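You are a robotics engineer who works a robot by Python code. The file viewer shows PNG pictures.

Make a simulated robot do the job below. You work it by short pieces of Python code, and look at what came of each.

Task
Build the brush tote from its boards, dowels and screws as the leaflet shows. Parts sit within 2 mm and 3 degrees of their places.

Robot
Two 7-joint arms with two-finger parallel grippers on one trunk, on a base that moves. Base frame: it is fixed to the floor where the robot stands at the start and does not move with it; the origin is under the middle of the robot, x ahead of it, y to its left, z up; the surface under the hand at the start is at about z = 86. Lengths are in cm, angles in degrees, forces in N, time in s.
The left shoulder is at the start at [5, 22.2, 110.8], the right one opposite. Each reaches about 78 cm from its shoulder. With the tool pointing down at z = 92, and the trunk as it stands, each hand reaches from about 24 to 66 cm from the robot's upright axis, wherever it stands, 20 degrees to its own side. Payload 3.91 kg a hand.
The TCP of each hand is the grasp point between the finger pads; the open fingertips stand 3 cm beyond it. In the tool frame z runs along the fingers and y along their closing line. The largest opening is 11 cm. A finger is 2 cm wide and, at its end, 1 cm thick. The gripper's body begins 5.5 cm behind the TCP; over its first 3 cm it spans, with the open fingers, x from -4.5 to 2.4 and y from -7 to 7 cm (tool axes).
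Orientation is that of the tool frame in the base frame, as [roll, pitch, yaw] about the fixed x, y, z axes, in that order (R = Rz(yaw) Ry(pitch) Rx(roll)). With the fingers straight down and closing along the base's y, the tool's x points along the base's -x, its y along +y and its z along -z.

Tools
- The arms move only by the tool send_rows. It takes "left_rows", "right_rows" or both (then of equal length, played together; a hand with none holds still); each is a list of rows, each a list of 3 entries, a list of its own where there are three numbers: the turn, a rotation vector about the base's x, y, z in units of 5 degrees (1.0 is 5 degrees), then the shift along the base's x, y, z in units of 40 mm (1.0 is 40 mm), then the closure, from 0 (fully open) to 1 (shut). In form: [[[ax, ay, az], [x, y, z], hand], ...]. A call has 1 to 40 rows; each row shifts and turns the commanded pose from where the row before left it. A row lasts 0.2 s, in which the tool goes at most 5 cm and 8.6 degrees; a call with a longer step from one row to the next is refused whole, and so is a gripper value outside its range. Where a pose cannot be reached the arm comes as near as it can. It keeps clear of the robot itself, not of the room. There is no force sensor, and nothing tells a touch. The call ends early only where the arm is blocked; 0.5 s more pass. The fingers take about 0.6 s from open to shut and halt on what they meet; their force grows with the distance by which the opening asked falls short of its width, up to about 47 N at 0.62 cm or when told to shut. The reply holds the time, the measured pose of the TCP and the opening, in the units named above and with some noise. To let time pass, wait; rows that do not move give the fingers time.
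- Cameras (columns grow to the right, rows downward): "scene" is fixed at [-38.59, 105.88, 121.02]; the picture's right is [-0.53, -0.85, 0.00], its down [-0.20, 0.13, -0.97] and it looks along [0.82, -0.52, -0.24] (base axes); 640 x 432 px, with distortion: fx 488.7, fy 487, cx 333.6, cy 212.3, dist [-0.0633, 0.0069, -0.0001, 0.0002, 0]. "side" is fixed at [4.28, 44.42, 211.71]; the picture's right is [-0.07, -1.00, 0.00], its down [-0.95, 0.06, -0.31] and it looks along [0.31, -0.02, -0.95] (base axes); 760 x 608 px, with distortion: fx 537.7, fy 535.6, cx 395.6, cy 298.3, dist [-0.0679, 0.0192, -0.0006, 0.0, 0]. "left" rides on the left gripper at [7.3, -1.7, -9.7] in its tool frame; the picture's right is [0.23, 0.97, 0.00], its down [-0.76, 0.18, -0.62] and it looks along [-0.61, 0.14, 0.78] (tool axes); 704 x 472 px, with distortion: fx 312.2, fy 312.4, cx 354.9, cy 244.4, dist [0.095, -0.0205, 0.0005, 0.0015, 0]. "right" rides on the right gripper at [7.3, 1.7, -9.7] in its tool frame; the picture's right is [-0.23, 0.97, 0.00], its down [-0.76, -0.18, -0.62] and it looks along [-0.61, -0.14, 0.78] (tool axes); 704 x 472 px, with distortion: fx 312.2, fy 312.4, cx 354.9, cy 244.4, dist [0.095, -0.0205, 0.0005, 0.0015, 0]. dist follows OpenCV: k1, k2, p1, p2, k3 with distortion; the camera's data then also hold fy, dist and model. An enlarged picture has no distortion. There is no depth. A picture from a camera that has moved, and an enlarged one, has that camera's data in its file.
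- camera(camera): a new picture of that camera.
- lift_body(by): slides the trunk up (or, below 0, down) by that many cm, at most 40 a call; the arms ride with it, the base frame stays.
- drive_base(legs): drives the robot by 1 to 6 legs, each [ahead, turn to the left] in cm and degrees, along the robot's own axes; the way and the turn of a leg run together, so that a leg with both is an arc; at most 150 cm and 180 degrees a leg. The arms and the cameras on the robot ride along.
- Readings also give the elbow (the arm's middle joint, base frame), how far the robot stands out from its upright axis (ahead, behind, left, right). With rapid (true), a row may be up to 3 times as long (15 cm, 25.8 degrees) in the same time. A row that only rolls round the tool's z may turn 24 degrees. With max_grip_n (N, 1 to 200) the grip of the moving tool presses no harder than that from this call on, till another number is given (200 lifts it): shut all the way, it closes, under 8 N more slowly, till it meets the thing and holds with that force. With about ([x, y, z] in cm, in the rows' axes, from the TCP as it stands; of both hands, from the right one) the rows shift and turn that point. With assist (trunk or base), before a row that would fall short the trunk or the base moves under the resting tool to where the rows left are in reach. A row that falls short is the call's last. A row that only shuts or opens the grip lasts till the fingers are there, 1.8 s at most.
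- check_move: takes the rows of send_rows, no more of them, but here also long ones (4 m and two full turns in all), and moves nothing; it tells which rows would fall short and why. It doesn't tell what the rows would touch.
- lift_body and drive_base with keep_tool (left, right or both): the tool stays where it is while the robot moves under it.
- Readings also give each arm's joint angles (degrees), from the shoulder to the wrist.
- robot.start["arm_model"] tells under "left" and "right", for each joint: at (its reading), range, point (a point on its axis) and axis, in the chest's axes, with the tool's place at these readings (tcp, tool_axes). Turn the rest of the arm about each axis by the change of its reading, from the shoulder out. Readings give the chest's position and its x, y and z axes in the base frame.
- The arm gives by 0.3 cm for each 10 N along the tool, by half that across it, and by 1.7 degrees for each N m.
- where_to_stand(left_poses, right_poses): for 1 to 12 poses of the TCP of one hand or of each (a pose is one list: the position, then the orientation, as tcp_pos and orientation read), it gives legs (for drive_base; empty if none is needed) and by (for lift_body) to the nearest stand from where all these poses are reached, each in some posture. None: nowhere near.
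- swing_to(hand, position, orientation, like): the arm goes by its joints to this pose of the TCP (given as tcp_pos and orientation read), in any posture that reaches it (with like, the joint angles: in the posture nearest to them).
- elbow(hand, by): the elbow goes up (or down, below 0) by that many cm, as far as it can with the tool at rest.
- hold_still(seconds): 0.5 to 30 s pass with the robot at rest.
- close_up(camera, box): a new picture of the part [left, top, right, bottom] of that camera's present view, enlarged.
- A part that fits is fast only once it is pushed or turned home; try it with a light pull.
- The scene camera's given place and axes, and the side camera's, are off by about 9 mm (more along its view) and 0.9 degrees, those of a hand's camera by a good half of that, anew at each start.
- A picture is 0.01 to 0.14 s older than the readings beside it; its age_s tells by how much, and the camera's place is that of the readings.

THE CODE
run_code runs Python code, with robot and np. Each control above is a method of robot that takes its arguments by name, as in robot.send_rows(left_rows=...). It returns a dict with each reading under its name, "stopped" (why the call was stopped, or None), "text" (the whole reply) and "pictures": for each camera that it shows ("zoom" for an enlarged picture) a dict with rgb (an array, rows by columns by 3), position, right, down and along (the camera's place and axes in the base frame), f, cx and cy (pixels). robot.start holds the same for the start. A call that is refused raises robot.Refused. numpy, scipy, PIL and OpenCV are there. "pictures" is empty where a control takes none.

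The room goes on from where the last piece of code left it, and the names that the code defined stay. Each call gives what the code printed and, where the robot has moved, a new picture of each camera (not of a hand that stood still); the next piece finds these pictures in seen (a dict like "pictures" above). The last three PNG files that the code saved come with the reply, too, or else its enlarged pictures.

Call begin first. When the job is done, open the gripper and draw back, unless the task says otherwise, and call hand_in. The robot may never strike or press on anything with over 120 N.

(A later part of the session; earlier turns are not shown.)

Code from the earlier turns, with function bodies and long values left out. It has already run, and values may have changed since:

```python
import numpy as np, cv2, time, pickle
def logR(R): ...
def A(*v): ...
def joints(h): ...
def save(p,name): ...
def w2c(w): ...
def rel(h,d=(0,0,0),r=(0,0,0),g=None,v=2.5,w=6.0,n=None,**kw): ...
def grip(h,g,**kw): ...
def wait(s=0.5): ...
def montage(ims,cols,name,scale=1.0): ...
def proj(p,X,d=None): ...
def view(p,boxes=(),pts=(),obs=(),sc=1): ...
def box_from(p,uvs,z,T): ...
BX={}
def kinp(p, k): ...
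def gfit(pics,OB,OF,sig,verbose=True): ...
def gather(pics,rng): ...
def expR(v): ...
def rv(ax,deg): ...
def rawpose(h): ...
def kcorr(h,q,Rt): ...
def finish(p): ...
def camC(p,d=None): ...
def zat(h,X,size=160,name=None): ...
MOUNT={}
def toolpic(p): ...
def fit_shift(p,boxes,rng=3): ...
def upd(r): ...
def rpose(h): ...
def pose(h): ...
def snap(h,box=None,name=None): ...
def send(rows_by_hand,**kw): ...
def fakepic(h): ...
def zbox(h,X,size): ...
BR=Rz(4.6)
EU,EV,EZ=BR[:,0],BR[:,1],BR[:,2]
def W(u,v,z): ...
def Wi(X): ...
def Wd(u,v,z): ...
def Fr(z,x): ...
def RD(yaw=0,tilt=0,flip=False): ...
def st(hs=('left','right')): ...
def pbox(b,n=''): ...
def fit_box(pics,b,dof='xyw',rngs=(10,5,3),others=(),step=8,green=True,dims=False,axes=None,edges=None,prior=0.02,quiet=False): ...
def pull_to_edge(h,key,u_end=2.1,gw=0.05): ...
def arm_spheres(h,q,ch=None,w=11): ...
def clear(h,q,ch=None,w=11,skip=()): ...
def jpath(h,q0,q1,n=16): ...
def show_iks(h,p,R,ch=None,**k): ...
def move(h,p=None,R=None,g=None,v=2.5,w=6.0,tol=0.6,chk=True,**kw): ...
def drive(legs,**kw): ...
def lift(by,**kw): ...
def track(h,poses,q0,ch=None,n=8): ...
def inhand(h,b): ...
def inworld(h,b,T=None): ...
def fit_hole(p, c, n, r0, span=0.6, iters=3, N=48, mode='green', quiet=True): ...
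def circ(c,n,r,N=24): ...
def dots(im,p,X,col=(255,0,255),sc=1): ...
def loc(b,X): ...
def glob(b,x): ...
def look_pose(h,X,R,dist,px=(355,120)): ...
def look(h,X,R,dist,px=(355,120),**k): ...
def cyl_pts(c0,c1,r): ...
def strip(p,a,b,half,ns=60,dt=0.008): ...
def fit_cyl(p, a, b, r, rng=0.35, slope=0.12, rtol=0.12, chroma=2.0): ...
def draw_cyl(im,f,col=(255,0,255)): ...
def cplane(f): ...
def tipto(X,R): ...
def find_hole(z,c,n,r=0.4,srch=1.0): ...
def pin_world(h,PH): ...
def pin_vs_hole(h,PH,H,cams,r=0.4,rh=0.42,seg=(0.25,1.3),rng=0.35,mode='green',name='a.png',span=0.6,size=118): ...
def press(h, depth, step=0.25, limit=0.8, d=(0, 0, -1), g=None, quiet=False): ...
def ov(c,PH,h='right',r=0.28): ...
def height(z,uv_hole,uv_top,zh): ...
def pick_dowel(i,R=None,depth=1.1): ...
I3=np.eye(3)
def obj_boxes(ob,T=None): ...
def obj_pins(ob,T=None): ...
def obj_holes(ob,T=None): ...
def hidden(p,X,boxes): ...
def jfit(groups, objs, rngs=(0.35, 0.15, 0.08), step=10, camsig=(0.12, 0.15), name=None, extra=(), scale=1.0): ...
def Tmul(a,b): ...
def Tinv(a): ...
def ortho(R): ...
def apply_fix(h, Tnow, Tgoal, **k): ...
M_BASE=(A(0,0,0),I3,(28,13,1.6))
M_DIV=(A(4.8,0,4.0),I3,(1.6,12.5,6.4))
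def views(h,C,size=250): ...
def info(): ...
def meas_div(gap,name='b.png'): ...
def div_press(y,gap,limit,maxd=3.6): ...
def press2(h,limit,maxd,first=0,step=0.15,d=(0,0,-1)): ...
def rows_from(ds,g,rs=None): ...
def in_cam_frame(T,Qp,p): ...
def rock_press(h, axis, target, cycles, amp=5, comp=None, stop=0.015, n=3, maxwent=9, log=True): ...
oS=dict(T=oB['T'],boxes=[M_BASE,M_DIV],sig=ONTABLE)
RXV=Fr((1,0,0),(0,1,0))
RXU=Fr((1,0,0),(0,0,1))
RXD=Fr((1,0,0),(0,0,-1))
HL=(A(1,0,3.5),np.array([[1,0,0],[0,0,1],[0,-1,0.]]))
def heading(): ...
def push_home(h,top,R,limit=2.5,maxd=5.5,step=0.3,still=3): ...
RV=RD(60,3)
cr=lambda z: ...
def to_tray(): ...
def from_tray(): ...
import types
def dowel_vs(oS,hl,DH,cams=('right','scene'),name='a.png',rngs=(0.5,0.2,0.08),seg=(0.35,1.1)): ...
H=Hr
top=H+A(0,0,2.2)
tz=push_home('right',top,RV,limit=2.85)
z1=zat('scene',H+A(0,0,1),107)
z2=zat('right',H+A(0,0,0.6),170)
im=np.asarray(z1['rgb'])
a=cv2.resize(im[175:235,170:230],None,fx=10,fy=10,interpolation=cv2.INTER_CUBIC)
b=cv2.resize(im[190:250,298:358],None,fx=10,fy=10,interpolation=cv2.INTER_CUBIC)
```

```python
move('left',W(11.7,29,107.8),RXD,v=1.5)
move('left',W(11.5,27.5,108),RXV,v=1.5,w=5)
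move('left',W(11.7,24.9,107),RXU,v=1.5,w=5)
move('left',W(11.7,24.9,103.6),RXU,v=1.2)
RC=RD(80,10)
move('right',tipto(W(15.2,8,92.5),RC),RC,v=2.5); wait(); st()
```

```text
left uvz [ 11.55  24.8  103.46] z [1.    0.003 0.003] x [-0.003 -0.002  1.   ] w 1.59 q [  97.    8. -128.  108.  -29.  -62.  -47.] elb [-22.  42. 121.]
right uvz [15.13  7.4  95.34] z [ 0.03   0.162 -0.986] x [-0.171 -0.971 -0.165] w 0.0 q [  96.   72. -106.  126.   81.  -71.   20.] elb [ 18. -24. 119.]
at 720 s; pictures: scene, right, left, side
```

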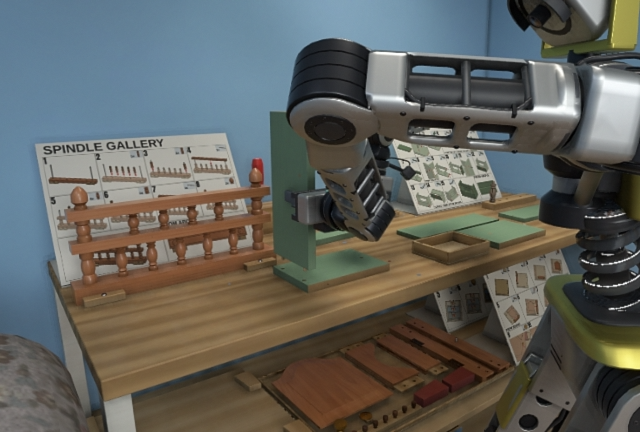

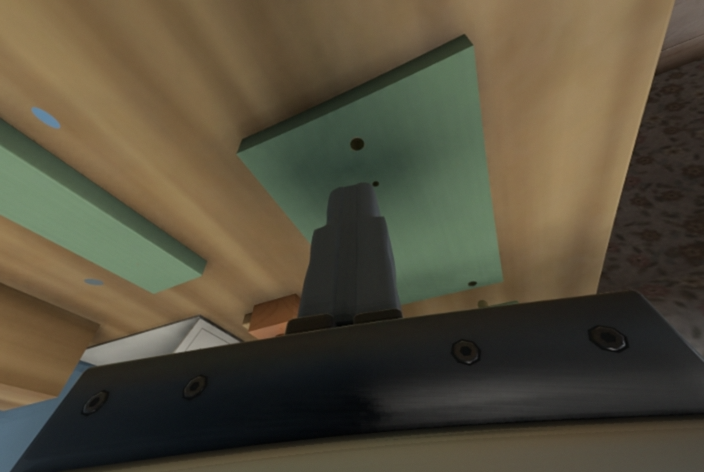

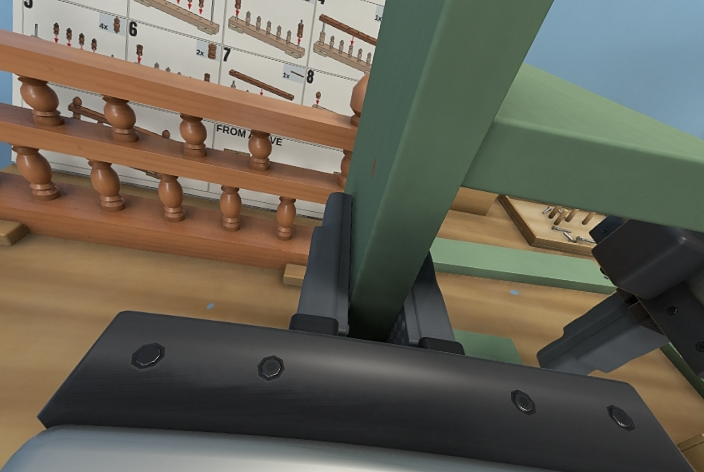

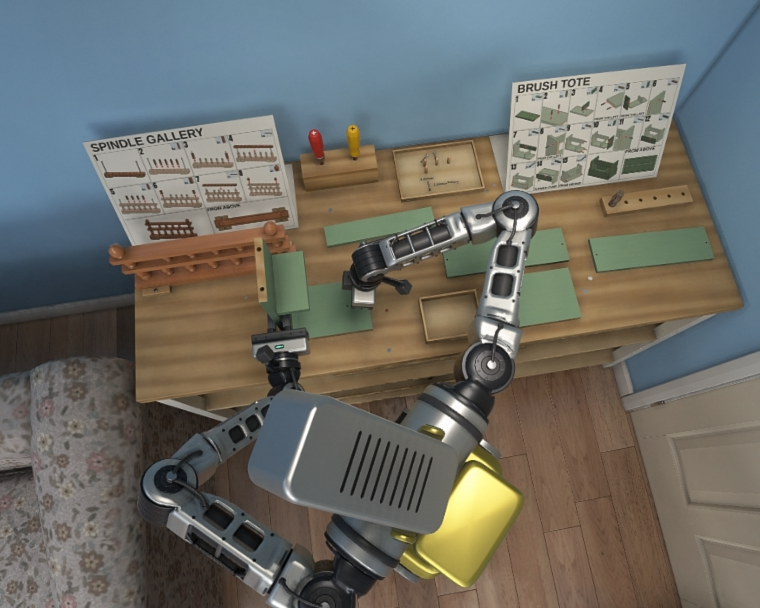

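```python
for y,t in((85,30),(90,35),(100,35)):
    print(y,t); show_iks('right',tipto(W(16,12,92),RD(y,t)),RD(y,t),n=8)
RC=RD(85,30)
move('right',tipto(W(16,11,92.5),RC),RC,g=0,v=2); wait(); st()
```

```text
85 30
   margin 16 [ 70.  79. -86. 128.  71. -51.  13.] elbow [ 15. -27. 116.] clear (4.0, 'boards', 12) path (3.7, 'boards', 12)
   margin 8 [   7.   29.    5.  128. -131.  103.  164.] elbow [  4. -19.  93.] clear (-2.3, 'tray2', 2) path (-2.3, 'tray2', 2)
   margin 3 [  50.   78.  -64.  128. -110.   55. -169.] elbow [ 15. -28. 114.] clear (4.0, 'boards', 12) path (-0.7, 'gallery', 12)
   margin 0 [ 123.  -23.  145.  128.  -68.  -63. -144.] elbow [ -0.  12. 133.] clear (4.0, 'boards', 12) path (2.2, 'gallery', 12)
90 35
   margin 17 [ 68.  82. -86. 127.  76. -43.   2.] elbow [ 15. -29. 117.] clear (3.9, 'boards', 12) path (3.3, 'boards', 12)
   margin 14 [   3.   31.    8.  127. -124.   96.  158.] elbow [  3. -21.  94.] clear (-1.9, 'tray2', 2) path (-1.9, 'tray2', 2)
   margin 1 [ 118.  -22.  140.  127.  -67.  -73. -151.] elbow [  1.  13. 131.] clear (3.9, 'boards', 12) path (2.4, 'gallery', 12)
100 35
   margin 22 [ 68.  81. -85. 122.  89. -44. -18.] elbow [ 15. -28. 117.] clear (3.9, 'boards', 14) path (3.2, 'boards', 12)
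   margin 20 [   5.   44.    2.  122. -111.   88.  152.] elbow [  7. -24.  97.] clear (2.5, 'tray2', 2) path (0.6, 'gallery', 12)
   margin 17 [-39. 130.   2. 122. -26.   8. 115.] elbow [ 16. -19. 132.] clear (3.9, 'boards', 14) path (3.5, 'boards', 14)
   margin 10 [ 76.  81. -93. 122. -91.  43. 162.] elbow [ 15. -28. 117.] clear (3.9, 'boards', 14) path (-0.7, 'gallery', 12)
   margin 2 [ 116.  -21.  137.  122.  -74.  -77. -155.] elbow [  2.  13. 130.] clear (3.9, 'boards', 12) path (2.5, 'gallery', 12)
left uvz [ 11.72  24.91 103.47] z [ 1.    -0.     0.001] x [-0.001 -0.004  1.   ] w 1.59 q [  97.    8. -128.  108.  -29.  -62.  -47.] elb [-22.  42. 121.]
right uvz [15.99  9.43 95.18] z [ 0.044  0.505 -0.862] x [-0.071 -0.859 -0.507] w 11.01 q [  90.   81. -106.  129.   74.  -48.   12.] elb [ 15. -28. 118.]
at 722 s; pictures: scene, right, side
```

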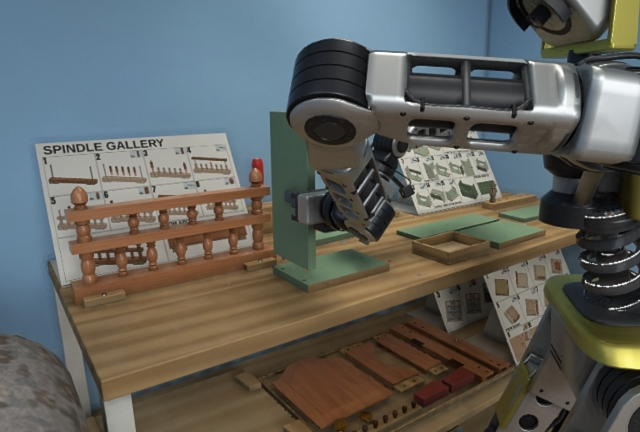

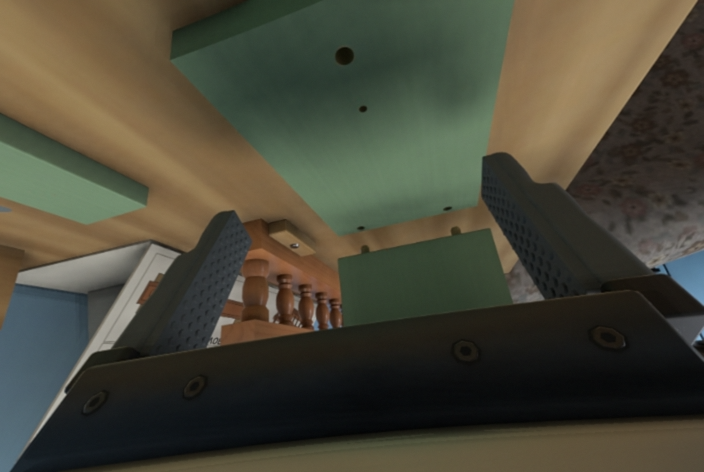

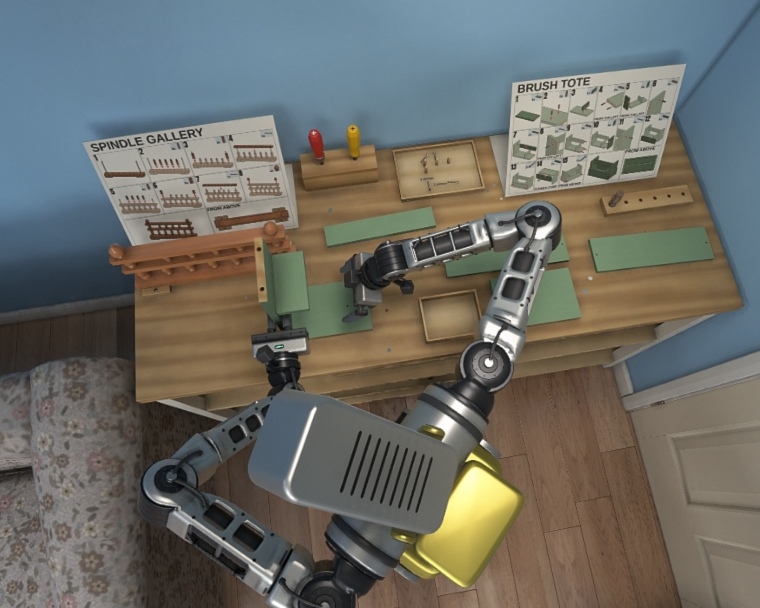

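```python
move('right',tipto(W(16.3,14.5,91.5),RC),RC,v=1.5); wait()
M_EA=(A(-14.8,0,9.2),I3,(1.6,13,20)); M_EB=(A(14.8,0,9.2),I3,(1.6,13,20))
RT_UP=np.stack([EZ,-EU,-EV],1)
EXv=A(1,0,0)
oE=dict(T=(W(15.18,15.74+9.2,86.95+14.8-0.2),RT_UP),boxes=[M_EA],holes=[(A(-14,4,0),EXv,0.42,'green'),(A(-14,-4,0),EXv,0.42,'green'),(A(-14,0,17),EXv,0.42,'green')],sig=A(.5,.5,.4,.2,.2,2))
HL2=(A(1.0,0,3.4),HL[1])
oB=dict(T=Tmul(pose('left'),HL2),boxes=[M_BASE,M_DIV],pins=[(A(-14.05,4,0),A(-14.7,4,0),0.4),(A(-14.05,-4,0),A(-14.7,-4,0),0.4)],sig=A(.5,.5,.5,1,1,1.5))
C=W(15.2,24.9,89)
g1=[snap('right'),zat('right',C,240)]; g2=[zat('scene',C+A(0,-3,1),150)]
montage([view(p,obj_boxes(oE)+obj_boxes(oB)) for p in g1+g2],2,'a.png')
```

```text
at 724 s; pictures: scene, right, side, a.png
```

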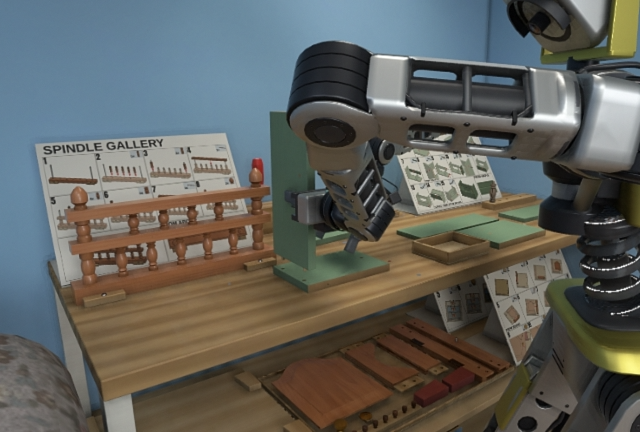

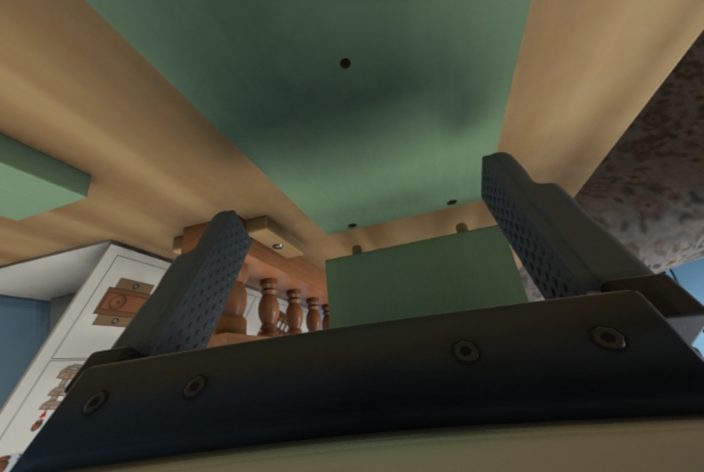

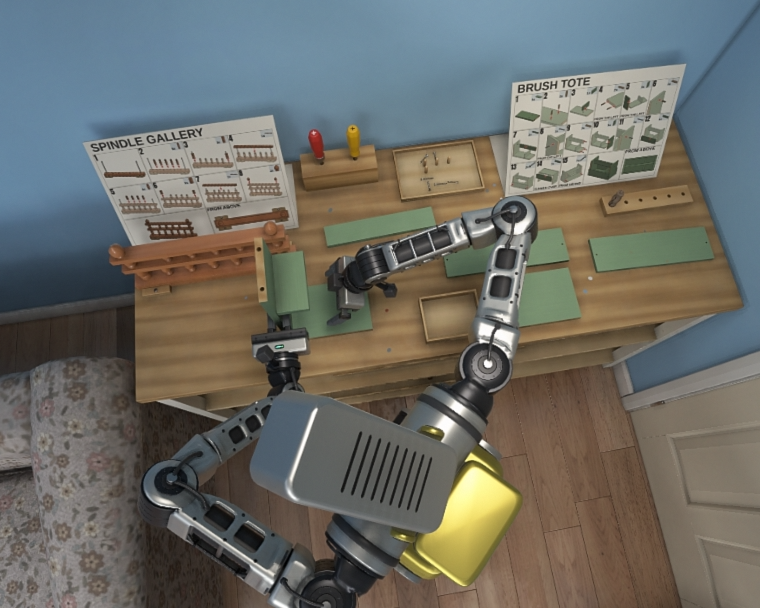

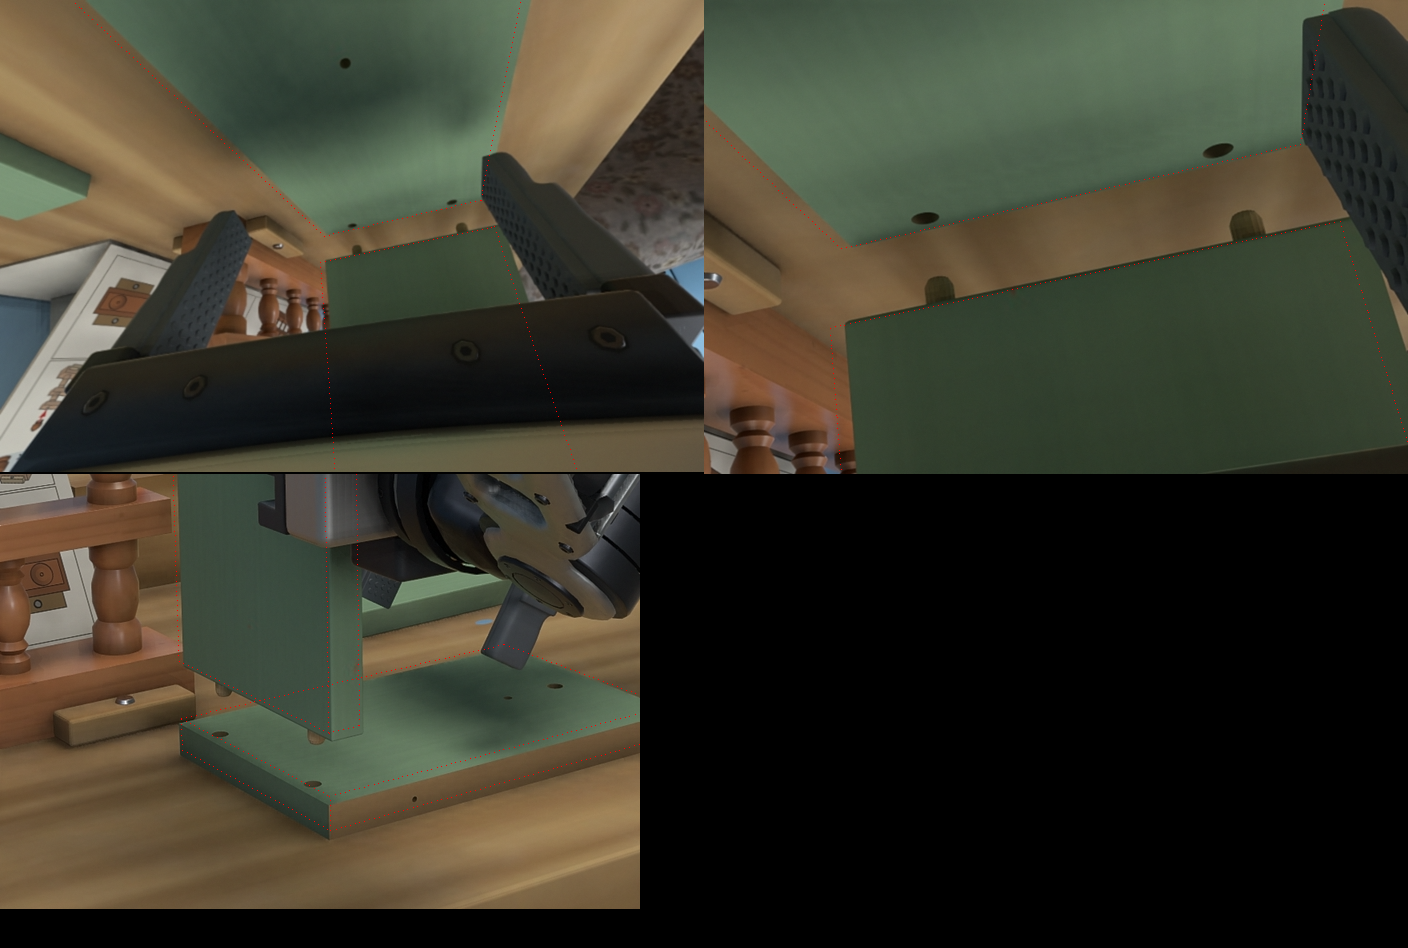

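```python
oE['T']=(oE['T'][0]-EU*0.15,oE['T'][1]); oB['T']=(oB['T'][0]-EU*0.25,oB['T'][1])
t0=time.time()
Ts,Q=jfit([g1,g2],[oE,oB],rngs=(0.6,0.3,0.12,0.08),camsig=(0.3,0.1),name='a.png'); print(time.time()-t0)
def relT(Ta,Tb,at=A(-14,0,0)):
    # where Tb's point 'at' lies from Ta's, in bench axes, and the turn from Ta to Tb
    d=(Tb[0]+Tb[1]@at)-(Ta[0]+Ta[1]@at); r=logR(Tb[1]@Ta[1].T); print('  off',(BR.T@d).round(3),'turn',(BR.T@r).round(2)); return d,r
relT(*Ts); print(Wi(Ts[0][0]),Wi(Ts[1][0]),BR.T@logR(Ts[0][1]@RT_UP.T),BR.T@logR(Ts[1][1]@RT_UP.T))
```

```text
jfit edges 369 pins 2 holes 5 med 0.006 inl 0.99
3.556793689727783
  off [-0.201 -0.157  2.866] turn [ 0.29  0.02 -0.6 ]
[ 14.419  25.372 101.677] [ 14.224  25.145 104.543] [-0.191 -0.251 -0.378] [ 0.1   -0.224 -0.977]
at 724 s; pictures: a.png
```

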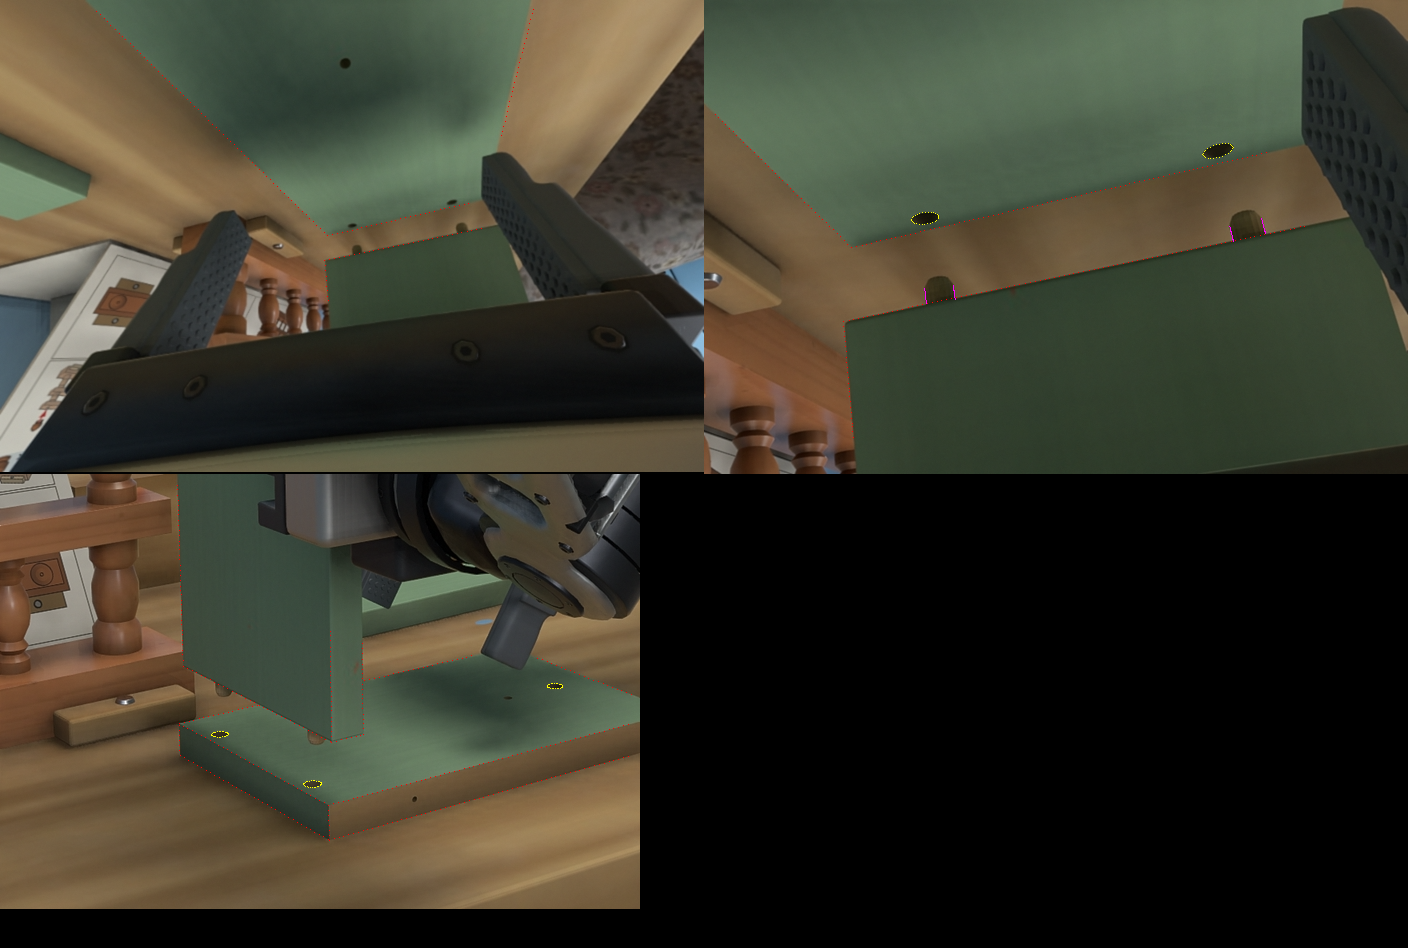

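```python
def meas5(Ts,rngs=(0.3,0.12,0.08),name='a.png'):
    g1=[snap('right'),zat('right',C,240)]; g2=[zat('scene',C+A(0,-3,1),150)]
    Ts,Q=jfit([g1,g2],[dict(oE,T=Ts[0]),dict(oB,T=Ts[1])],rngs=rngs,camsig=(0.3,0.1),name=name); relT(*Ts); return Ts
Tg=(Ts[0][0]+Ts[0][1][:,0]*1.3,Ts[0][1])
apply_fix('left',Ts[1],Tg,v=0.5); wait()
Ts=meas5([Ts[0],Tg],rngs=(0.6,0.3,0.12,0.08))
```

```text
fix [ 0.189  0.232 -1.567] turn [-0.29 -0.02  0.6 ]
  jfit edges 324 pins 2 holes 3 med 0.004 inl 0.99
  off [ 0.435 -0.2    0.78 ] turn [-0.01  0.   -0.05]
at 726 s; pictures: scene, left, side, a.png
```

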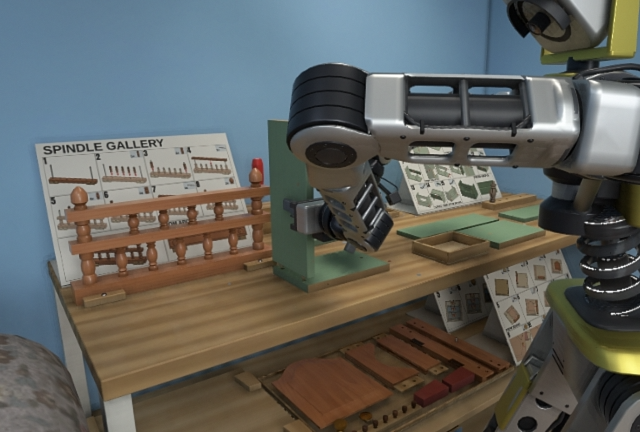

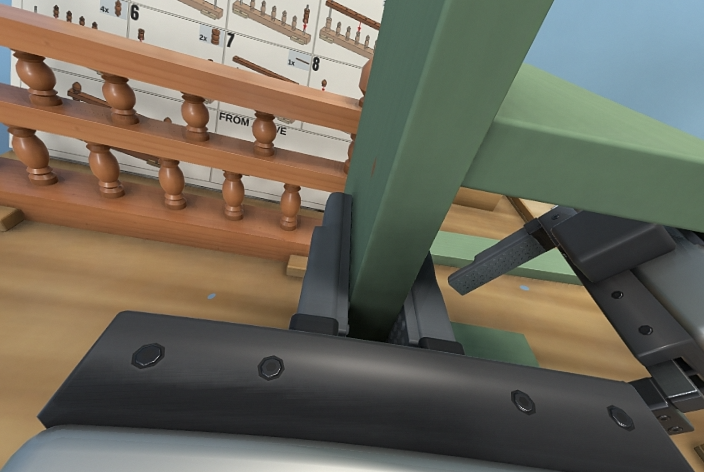

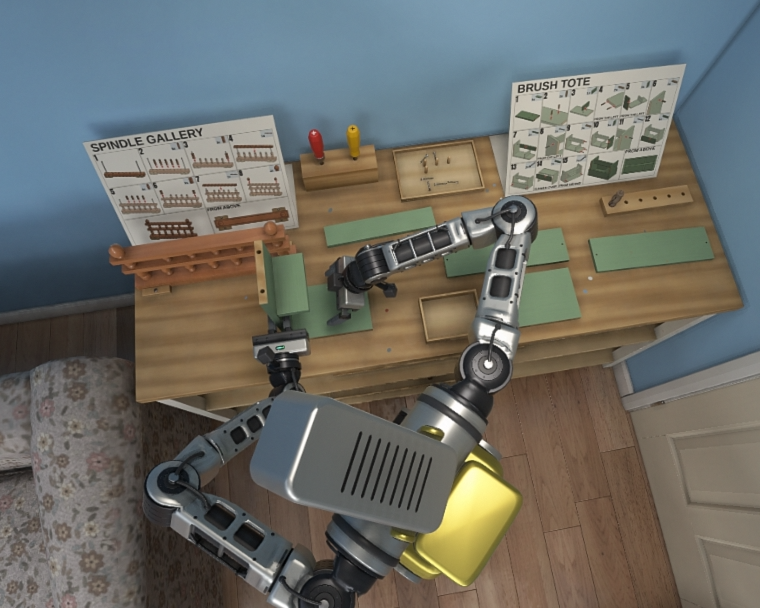

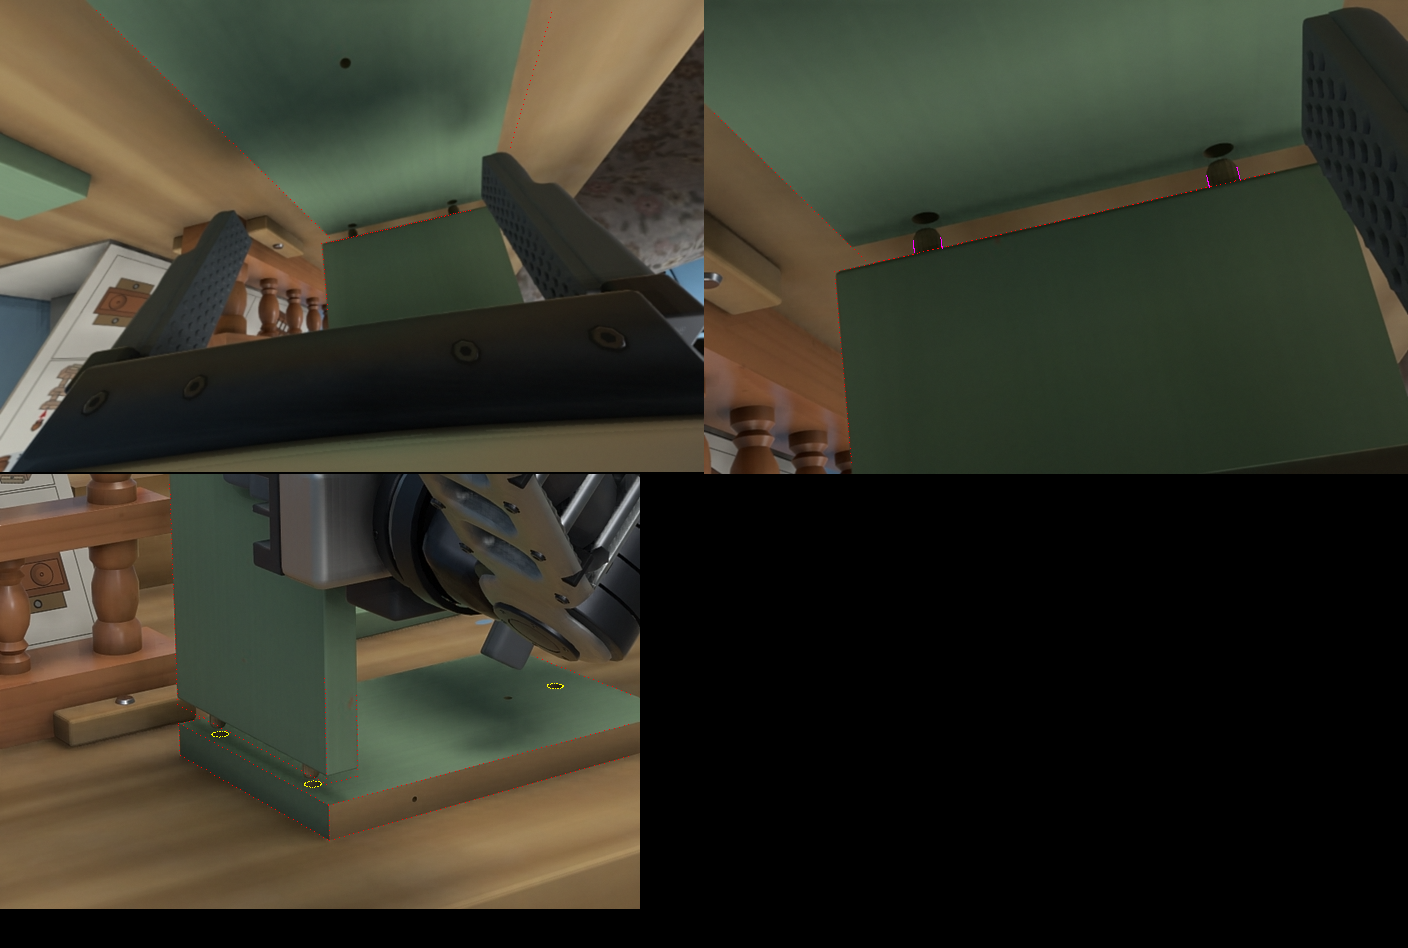

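```python
def getcorr(gs,Q): return {g[0]['cam']:(q[0]['o']-g[0]['o'],q[0]['R']@g[0]['R'].T) for g,q in zip(gs,Q)}
def corr(p,CO):
    if p['cam'] not in CO: return p
    d,R=CO[p['cam']]; return dict(p,o=p['o']+d,R=R@p['R'])
def mfit(gs,objs,CO,rngs=(0.3,0.12,0.08),camsig=(0.1,0.05),name='a.png',**k):
    Ts,Q=jfit([[corr(p,CO) for p in g] for g in gs],objs,rngs=rngs,camsig=camsig,name=name,**k)
    CO.update(getcorr(gs,Q))
    for o,T in zip(objs,Ts): o['T']=T
    return Ts
CO=getcorr([g1,g2],Q); print({k:(v[0].round(2),logR(v[1]).round(2)) for k,v in CO.items()})
oE['T']=(Tg[0]-Tg[1][:,0]*1.3,Tg[1]); oB['T']=Tg
def meas5(**k):
    Ts=mfit([[snap('right'),zat('right',C,240)],[zat('scene',C+A(0,-3,1),150)]],[oE,oB],CO,**k); return relT(*Ts)
d,r=meas5()
```

```text
{'right': (array([-0.4 ,  0.4 ,  0.04]), array([ 0.07, -0.02, -0.05])), 'scene': (array([ 0.87, -0.6 , -0.13]), array([-0.04,  0.08,  0.04]))}
  jfit edges 333 pins 2 holes 5 med 0.004 inl 0.98
  off [0.033 0.04  1.298] turn [-0.07 -0.2  -0.14]
at 726 s; pictures: a.png
```

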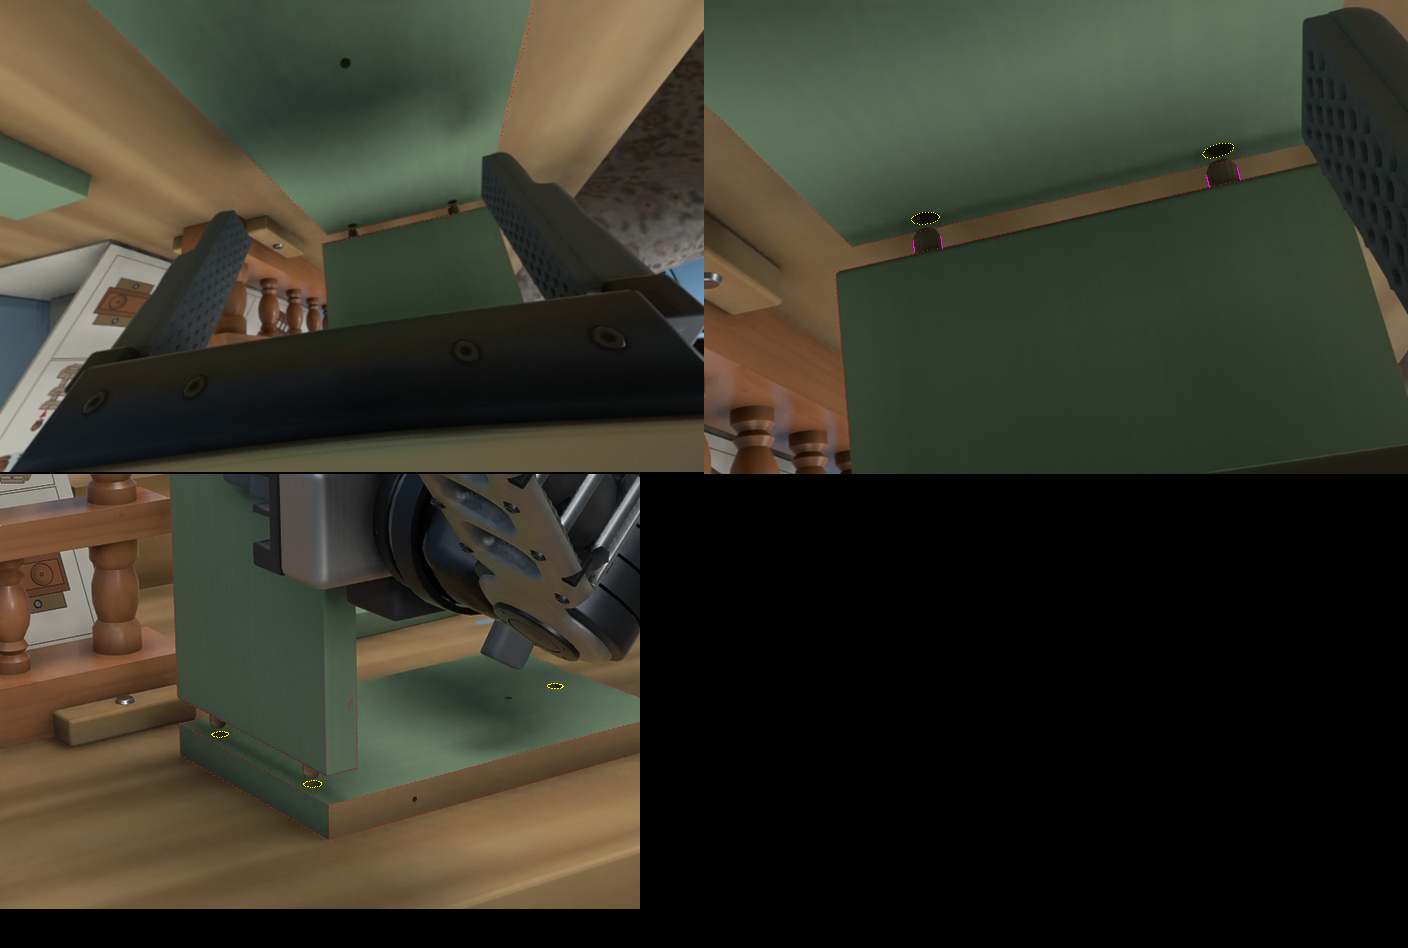

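```python
P0=pose('left')
rel('left',(-d[0],-d[1],-0.3),v=0.3)
done,lag=press('left',0.9,step=0.15,limit=0.35); wait()
oB['T']=(oB['T'][0]+pose('left')[0]-P0[0],oB['T'][1]); print(BR.T@logR(pose('left')[1]@P0[1].T))
d,r=meas5()
```

```text
press (sent,lag): [(0.15, 0.04), (0.3, 0.09), (0.45, 0.14), (0.6, 0.23), (0.75, 0.39)] side [-0.07 -0.12  0.  ]
[ 0.005 -0.2    0.101]
Traceback (most recent call last):
  File "code116", line 5, in <module>
    d,r=meas5()
        ~~~~~^^
  File "code115", line 13, in meas5
    Ts=mfit([[snap('right'),zat('right',C,240)],[zat('scene',C+A(0,-3,1),150)]],[oE,oB],CO,**k); return relT(*Ts)
                            ~~~^^^^^^^^^^^^^^^
TypeError: tuple indices must be integers or slices, not str
at 730 s; pictures: scene, left, side
```

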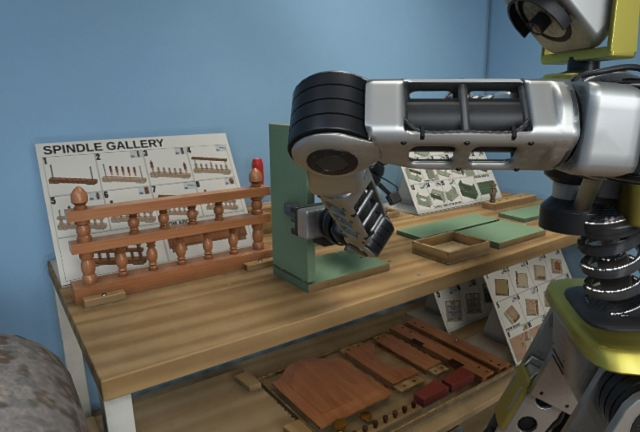

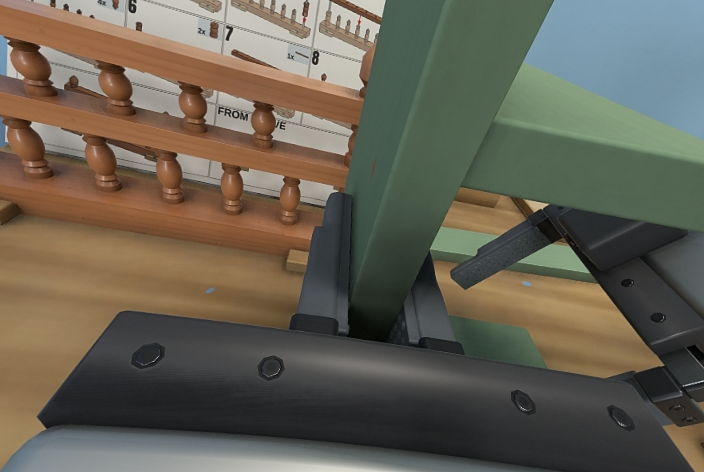

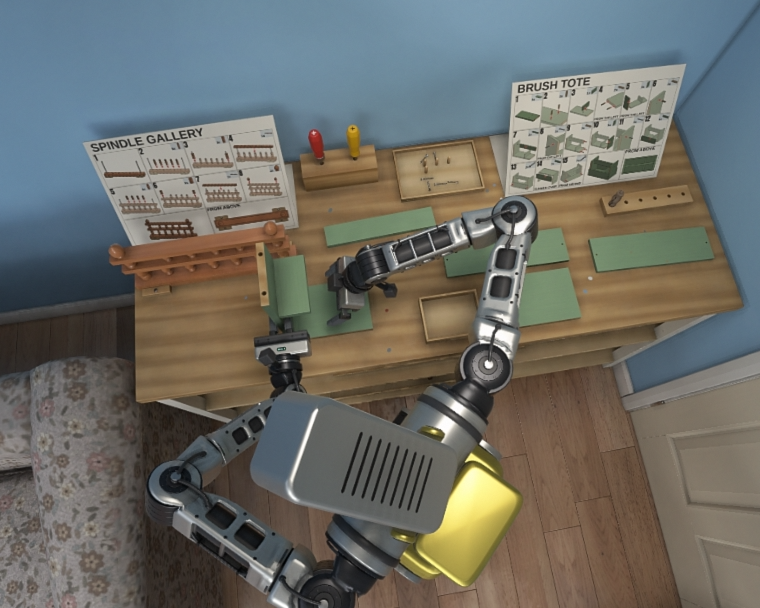

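```python
import dis
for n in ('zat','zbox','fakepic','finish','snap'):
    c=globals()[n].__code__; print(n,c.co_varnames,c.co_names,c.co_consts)
dis.dis(zbox)
users=[k for k,v in globals().items() if isinstance(v,types.FunctionType) and 'P0' in v.__code__.co_names]; print(users)
```

```text
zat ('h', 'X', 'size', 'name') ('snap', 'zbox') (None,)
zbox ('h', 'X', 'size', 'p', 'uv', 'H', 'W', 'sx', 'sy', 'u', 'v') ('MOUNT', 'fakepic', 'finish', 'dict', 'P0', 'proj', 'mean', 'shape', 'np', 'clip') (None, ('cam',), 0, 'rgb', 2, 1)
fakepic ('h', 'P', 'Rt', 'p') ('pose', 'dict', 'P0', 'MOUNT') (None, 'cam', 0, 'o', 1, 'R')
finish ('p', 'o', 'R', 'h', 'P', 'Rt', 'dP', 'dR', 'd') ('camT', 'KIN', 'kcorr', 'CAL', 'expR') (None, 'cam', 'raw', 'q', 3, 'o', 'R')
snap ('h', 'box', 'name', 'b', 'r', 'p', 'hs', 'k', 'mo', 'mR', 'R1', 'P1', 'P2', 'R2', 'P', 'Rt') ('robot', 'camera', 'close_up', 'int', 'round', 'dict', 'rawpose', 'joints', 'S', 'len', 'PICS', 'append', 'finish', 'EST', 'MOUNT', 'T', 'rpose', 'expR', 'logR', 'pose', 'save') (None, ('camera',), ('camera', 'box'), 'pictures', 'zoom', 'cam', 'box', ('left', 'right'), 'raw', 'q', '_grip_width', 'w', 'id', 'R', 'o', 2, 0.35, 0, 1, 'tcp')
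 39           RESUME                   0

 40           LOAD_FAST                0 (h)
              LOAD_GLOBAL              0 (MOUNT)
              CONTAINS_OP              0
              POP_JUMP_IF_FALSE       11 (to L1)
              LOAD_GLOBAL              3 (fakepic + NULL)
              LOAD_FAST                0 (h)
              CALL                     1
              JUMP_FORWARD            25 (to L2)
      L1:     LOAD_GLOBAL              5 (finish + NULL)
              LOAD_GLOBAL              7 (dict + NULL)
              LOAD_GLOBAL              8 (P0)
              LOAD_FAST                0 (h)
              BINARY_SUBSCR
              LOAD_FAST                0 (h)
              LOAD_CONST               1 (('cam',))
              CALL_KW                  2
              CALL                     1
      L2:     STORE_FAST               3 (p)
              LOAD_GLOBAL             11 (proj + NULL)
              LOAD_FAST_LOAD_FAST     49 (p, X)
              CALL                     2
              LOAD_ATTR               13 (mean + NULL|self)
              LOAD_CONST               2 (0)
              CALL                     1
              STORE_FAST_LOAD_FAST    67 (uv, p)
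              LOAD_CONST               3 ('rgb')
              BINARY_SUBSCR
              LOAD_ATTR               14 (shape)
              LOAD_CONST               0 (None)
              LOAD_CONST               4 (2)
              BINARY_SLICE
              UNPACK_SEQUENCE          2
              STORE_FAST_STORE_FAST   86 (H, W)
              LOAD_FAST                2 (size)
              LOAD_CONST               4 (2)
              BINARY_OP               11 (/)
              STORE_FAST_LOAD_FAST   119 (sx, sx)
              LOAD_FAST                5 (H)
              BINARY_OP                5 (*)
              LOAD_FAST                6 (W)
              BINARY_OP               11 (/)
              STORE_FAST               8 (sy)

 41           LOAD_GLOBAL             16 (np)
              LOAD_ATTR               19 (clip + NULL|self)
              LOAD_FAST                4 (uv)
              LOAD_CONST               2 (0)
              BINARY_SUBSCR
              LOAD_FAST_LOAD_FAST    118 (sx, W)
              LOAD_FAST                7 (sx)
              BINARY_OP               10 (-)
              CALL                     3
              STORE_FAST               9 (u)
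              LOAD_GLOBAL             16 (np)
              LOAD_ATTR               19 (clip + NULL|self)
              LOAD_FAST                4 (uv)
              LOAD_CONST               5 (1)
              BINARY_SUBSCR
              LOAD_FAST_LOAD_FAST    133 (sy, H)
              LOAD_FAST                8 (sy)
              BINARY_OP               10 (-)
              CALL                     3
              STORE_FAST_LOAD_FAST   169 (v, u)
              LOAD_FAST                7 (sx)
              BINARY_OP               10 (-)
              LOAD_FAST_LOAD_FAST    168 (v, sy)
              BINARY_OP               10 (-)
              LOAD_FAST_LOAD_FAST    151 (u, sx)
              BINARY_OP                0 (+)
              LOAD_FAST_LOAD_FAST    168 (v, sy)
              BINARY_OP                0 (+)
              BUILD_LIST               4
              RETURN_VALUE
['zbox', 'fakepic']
at 730 s; pictures: none, as the robot has not moved
```

```python
_PROTO={c:snap(c) for c in('left','right','scene','side')}
def fakepic(h,P=None,Rt=None):
    if P is None: P,Rt=pose(h)
    return dict(_PROTO[h],cam=h,o=P+Rt@MOUNT[h][0],R=Rt@MOUNT[h][1])
def zbox(h,X,size):
    p=fakepic(h) if h in MOUNT else _PROTO[h]; uv=proj(p,X).mean(0); H_,W_=p['rgb'].shape[:2]; sx=size/2; sy=sx*H_/W_
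    u=np.clip(uv[0],sx,W_-sx); v=np.clip(uv[1],sy,H_-sy); return [u-sx,v-sy,u+sx,v+sy]
_used=set()
for k,v in list(globals().items()):
    if isinstance(v,types.FunctionType) and v.__globals__ is globals(): _used|={n for n in v.__code__.co_names if n in globals() and not isinstance(globals()[n],(types.FunctionType,types.ModuleType))}
print(sorted(_used))
d,r=meas5()
```

```text
['BO', 'BOXE', 'BR', 'BX', 'C', 'CAL', 'CO', 'DOW', 'EST', 'EU', 'EV', 'EZ', 'FA', 'G', 'H', 'I3', 'KIN', 'MOUNT', 'OBST', 'PICS', 'Pc', 'RDW', 'RI', 'RL', 'Rot', 'S', 'Stop', 'T', 'ZT', '_AM', '_PROTO', 'oB', 'oD', 'oE', 'robot', 'x']
  jfit edges 367 pins 0 holes 1 med 0.007 inl 0.99
  off [-0.091  0.101  0.687] turn [ 0.39 -0.47 -0.31]
at 730 s; pictures: a.png
```

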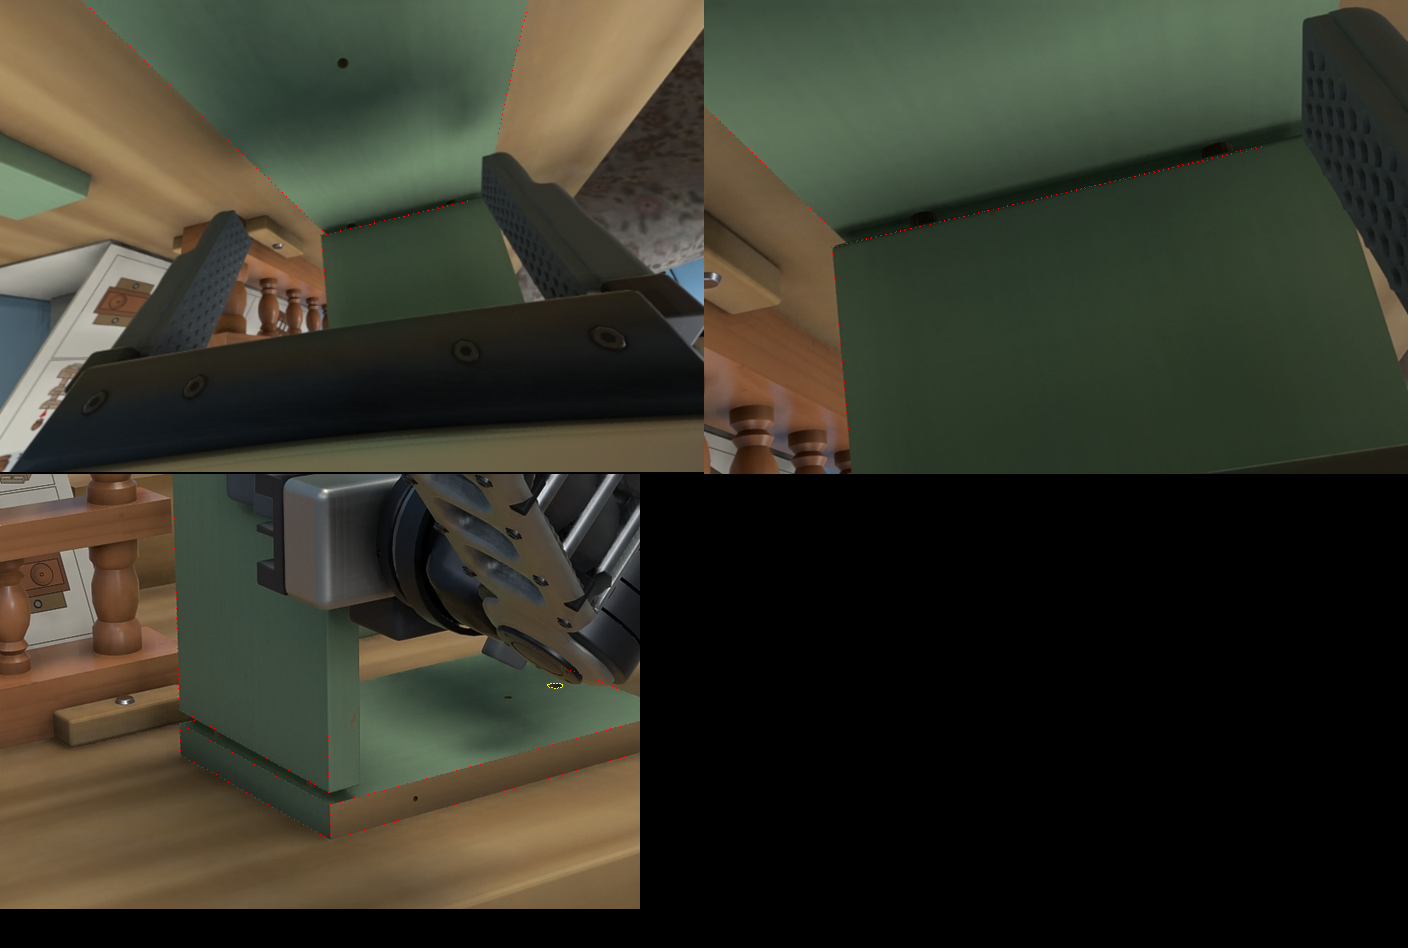

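```python
rel('left',(0.05,0.08,-0.15),v=0.3)
RP=RD(90,0)
move('right',W(16,4,100),RC,v=2.5)
move('right',W(18,6,122),RD(80,10),v=3)
show_iks('right',W(15.2,24.9,119),RP,n=6)
move('right',W(15.2,24.9,122.5),RP,g=w2c(9.4),v=2.5); wait()
oT=dict(T=Tmul(pose('left'),HL2),boxes=[M_BASE,M_DIV],holes=[(A(14,4,0),EXv,0.435,'lum'),(A(14,-4,0),EXv,0.435,'lum')],sig=A(.5,.5,.5,.5,.5,.5))
p=snap('right'); save(view(p,obj_boxes(oT)),'a.png'); st()
```

```text
margin 16 [ 123.   25. -104.   74.  118.  -99.    2.] elbow [ 14.  -3. 133.] clear (9.6, 'gallery', 12) path (9.6, 'gallery', 12)
   margin 1 [ 138.   18. -132.   74.  -41.   86.  171.] elbow [ 10.  -3. 138.] clear (9.6, 'gallery', 12) path (9.6, 'gallery', 12)
left uvz [ 11.89  25.   101.14] z [1.    0.007 0.008] x [-0.008  0.003  1.   ] w 1.59 q [  93.    8. -127.  105.  -31.  -62.  -48.] elb [-22.  42. 118.]
right uvz [ 15.09  25.12 122.46] z [ 0.005 -0.001 -1.   ] x [-0.003 -1.     0.001] w 9.39 q [ 121.   24.  -94.   68.  114. -108.    2.] elb [ 14.  -2. 132.]
at 737 s; pictures: scene, right, left, side, a.png
```

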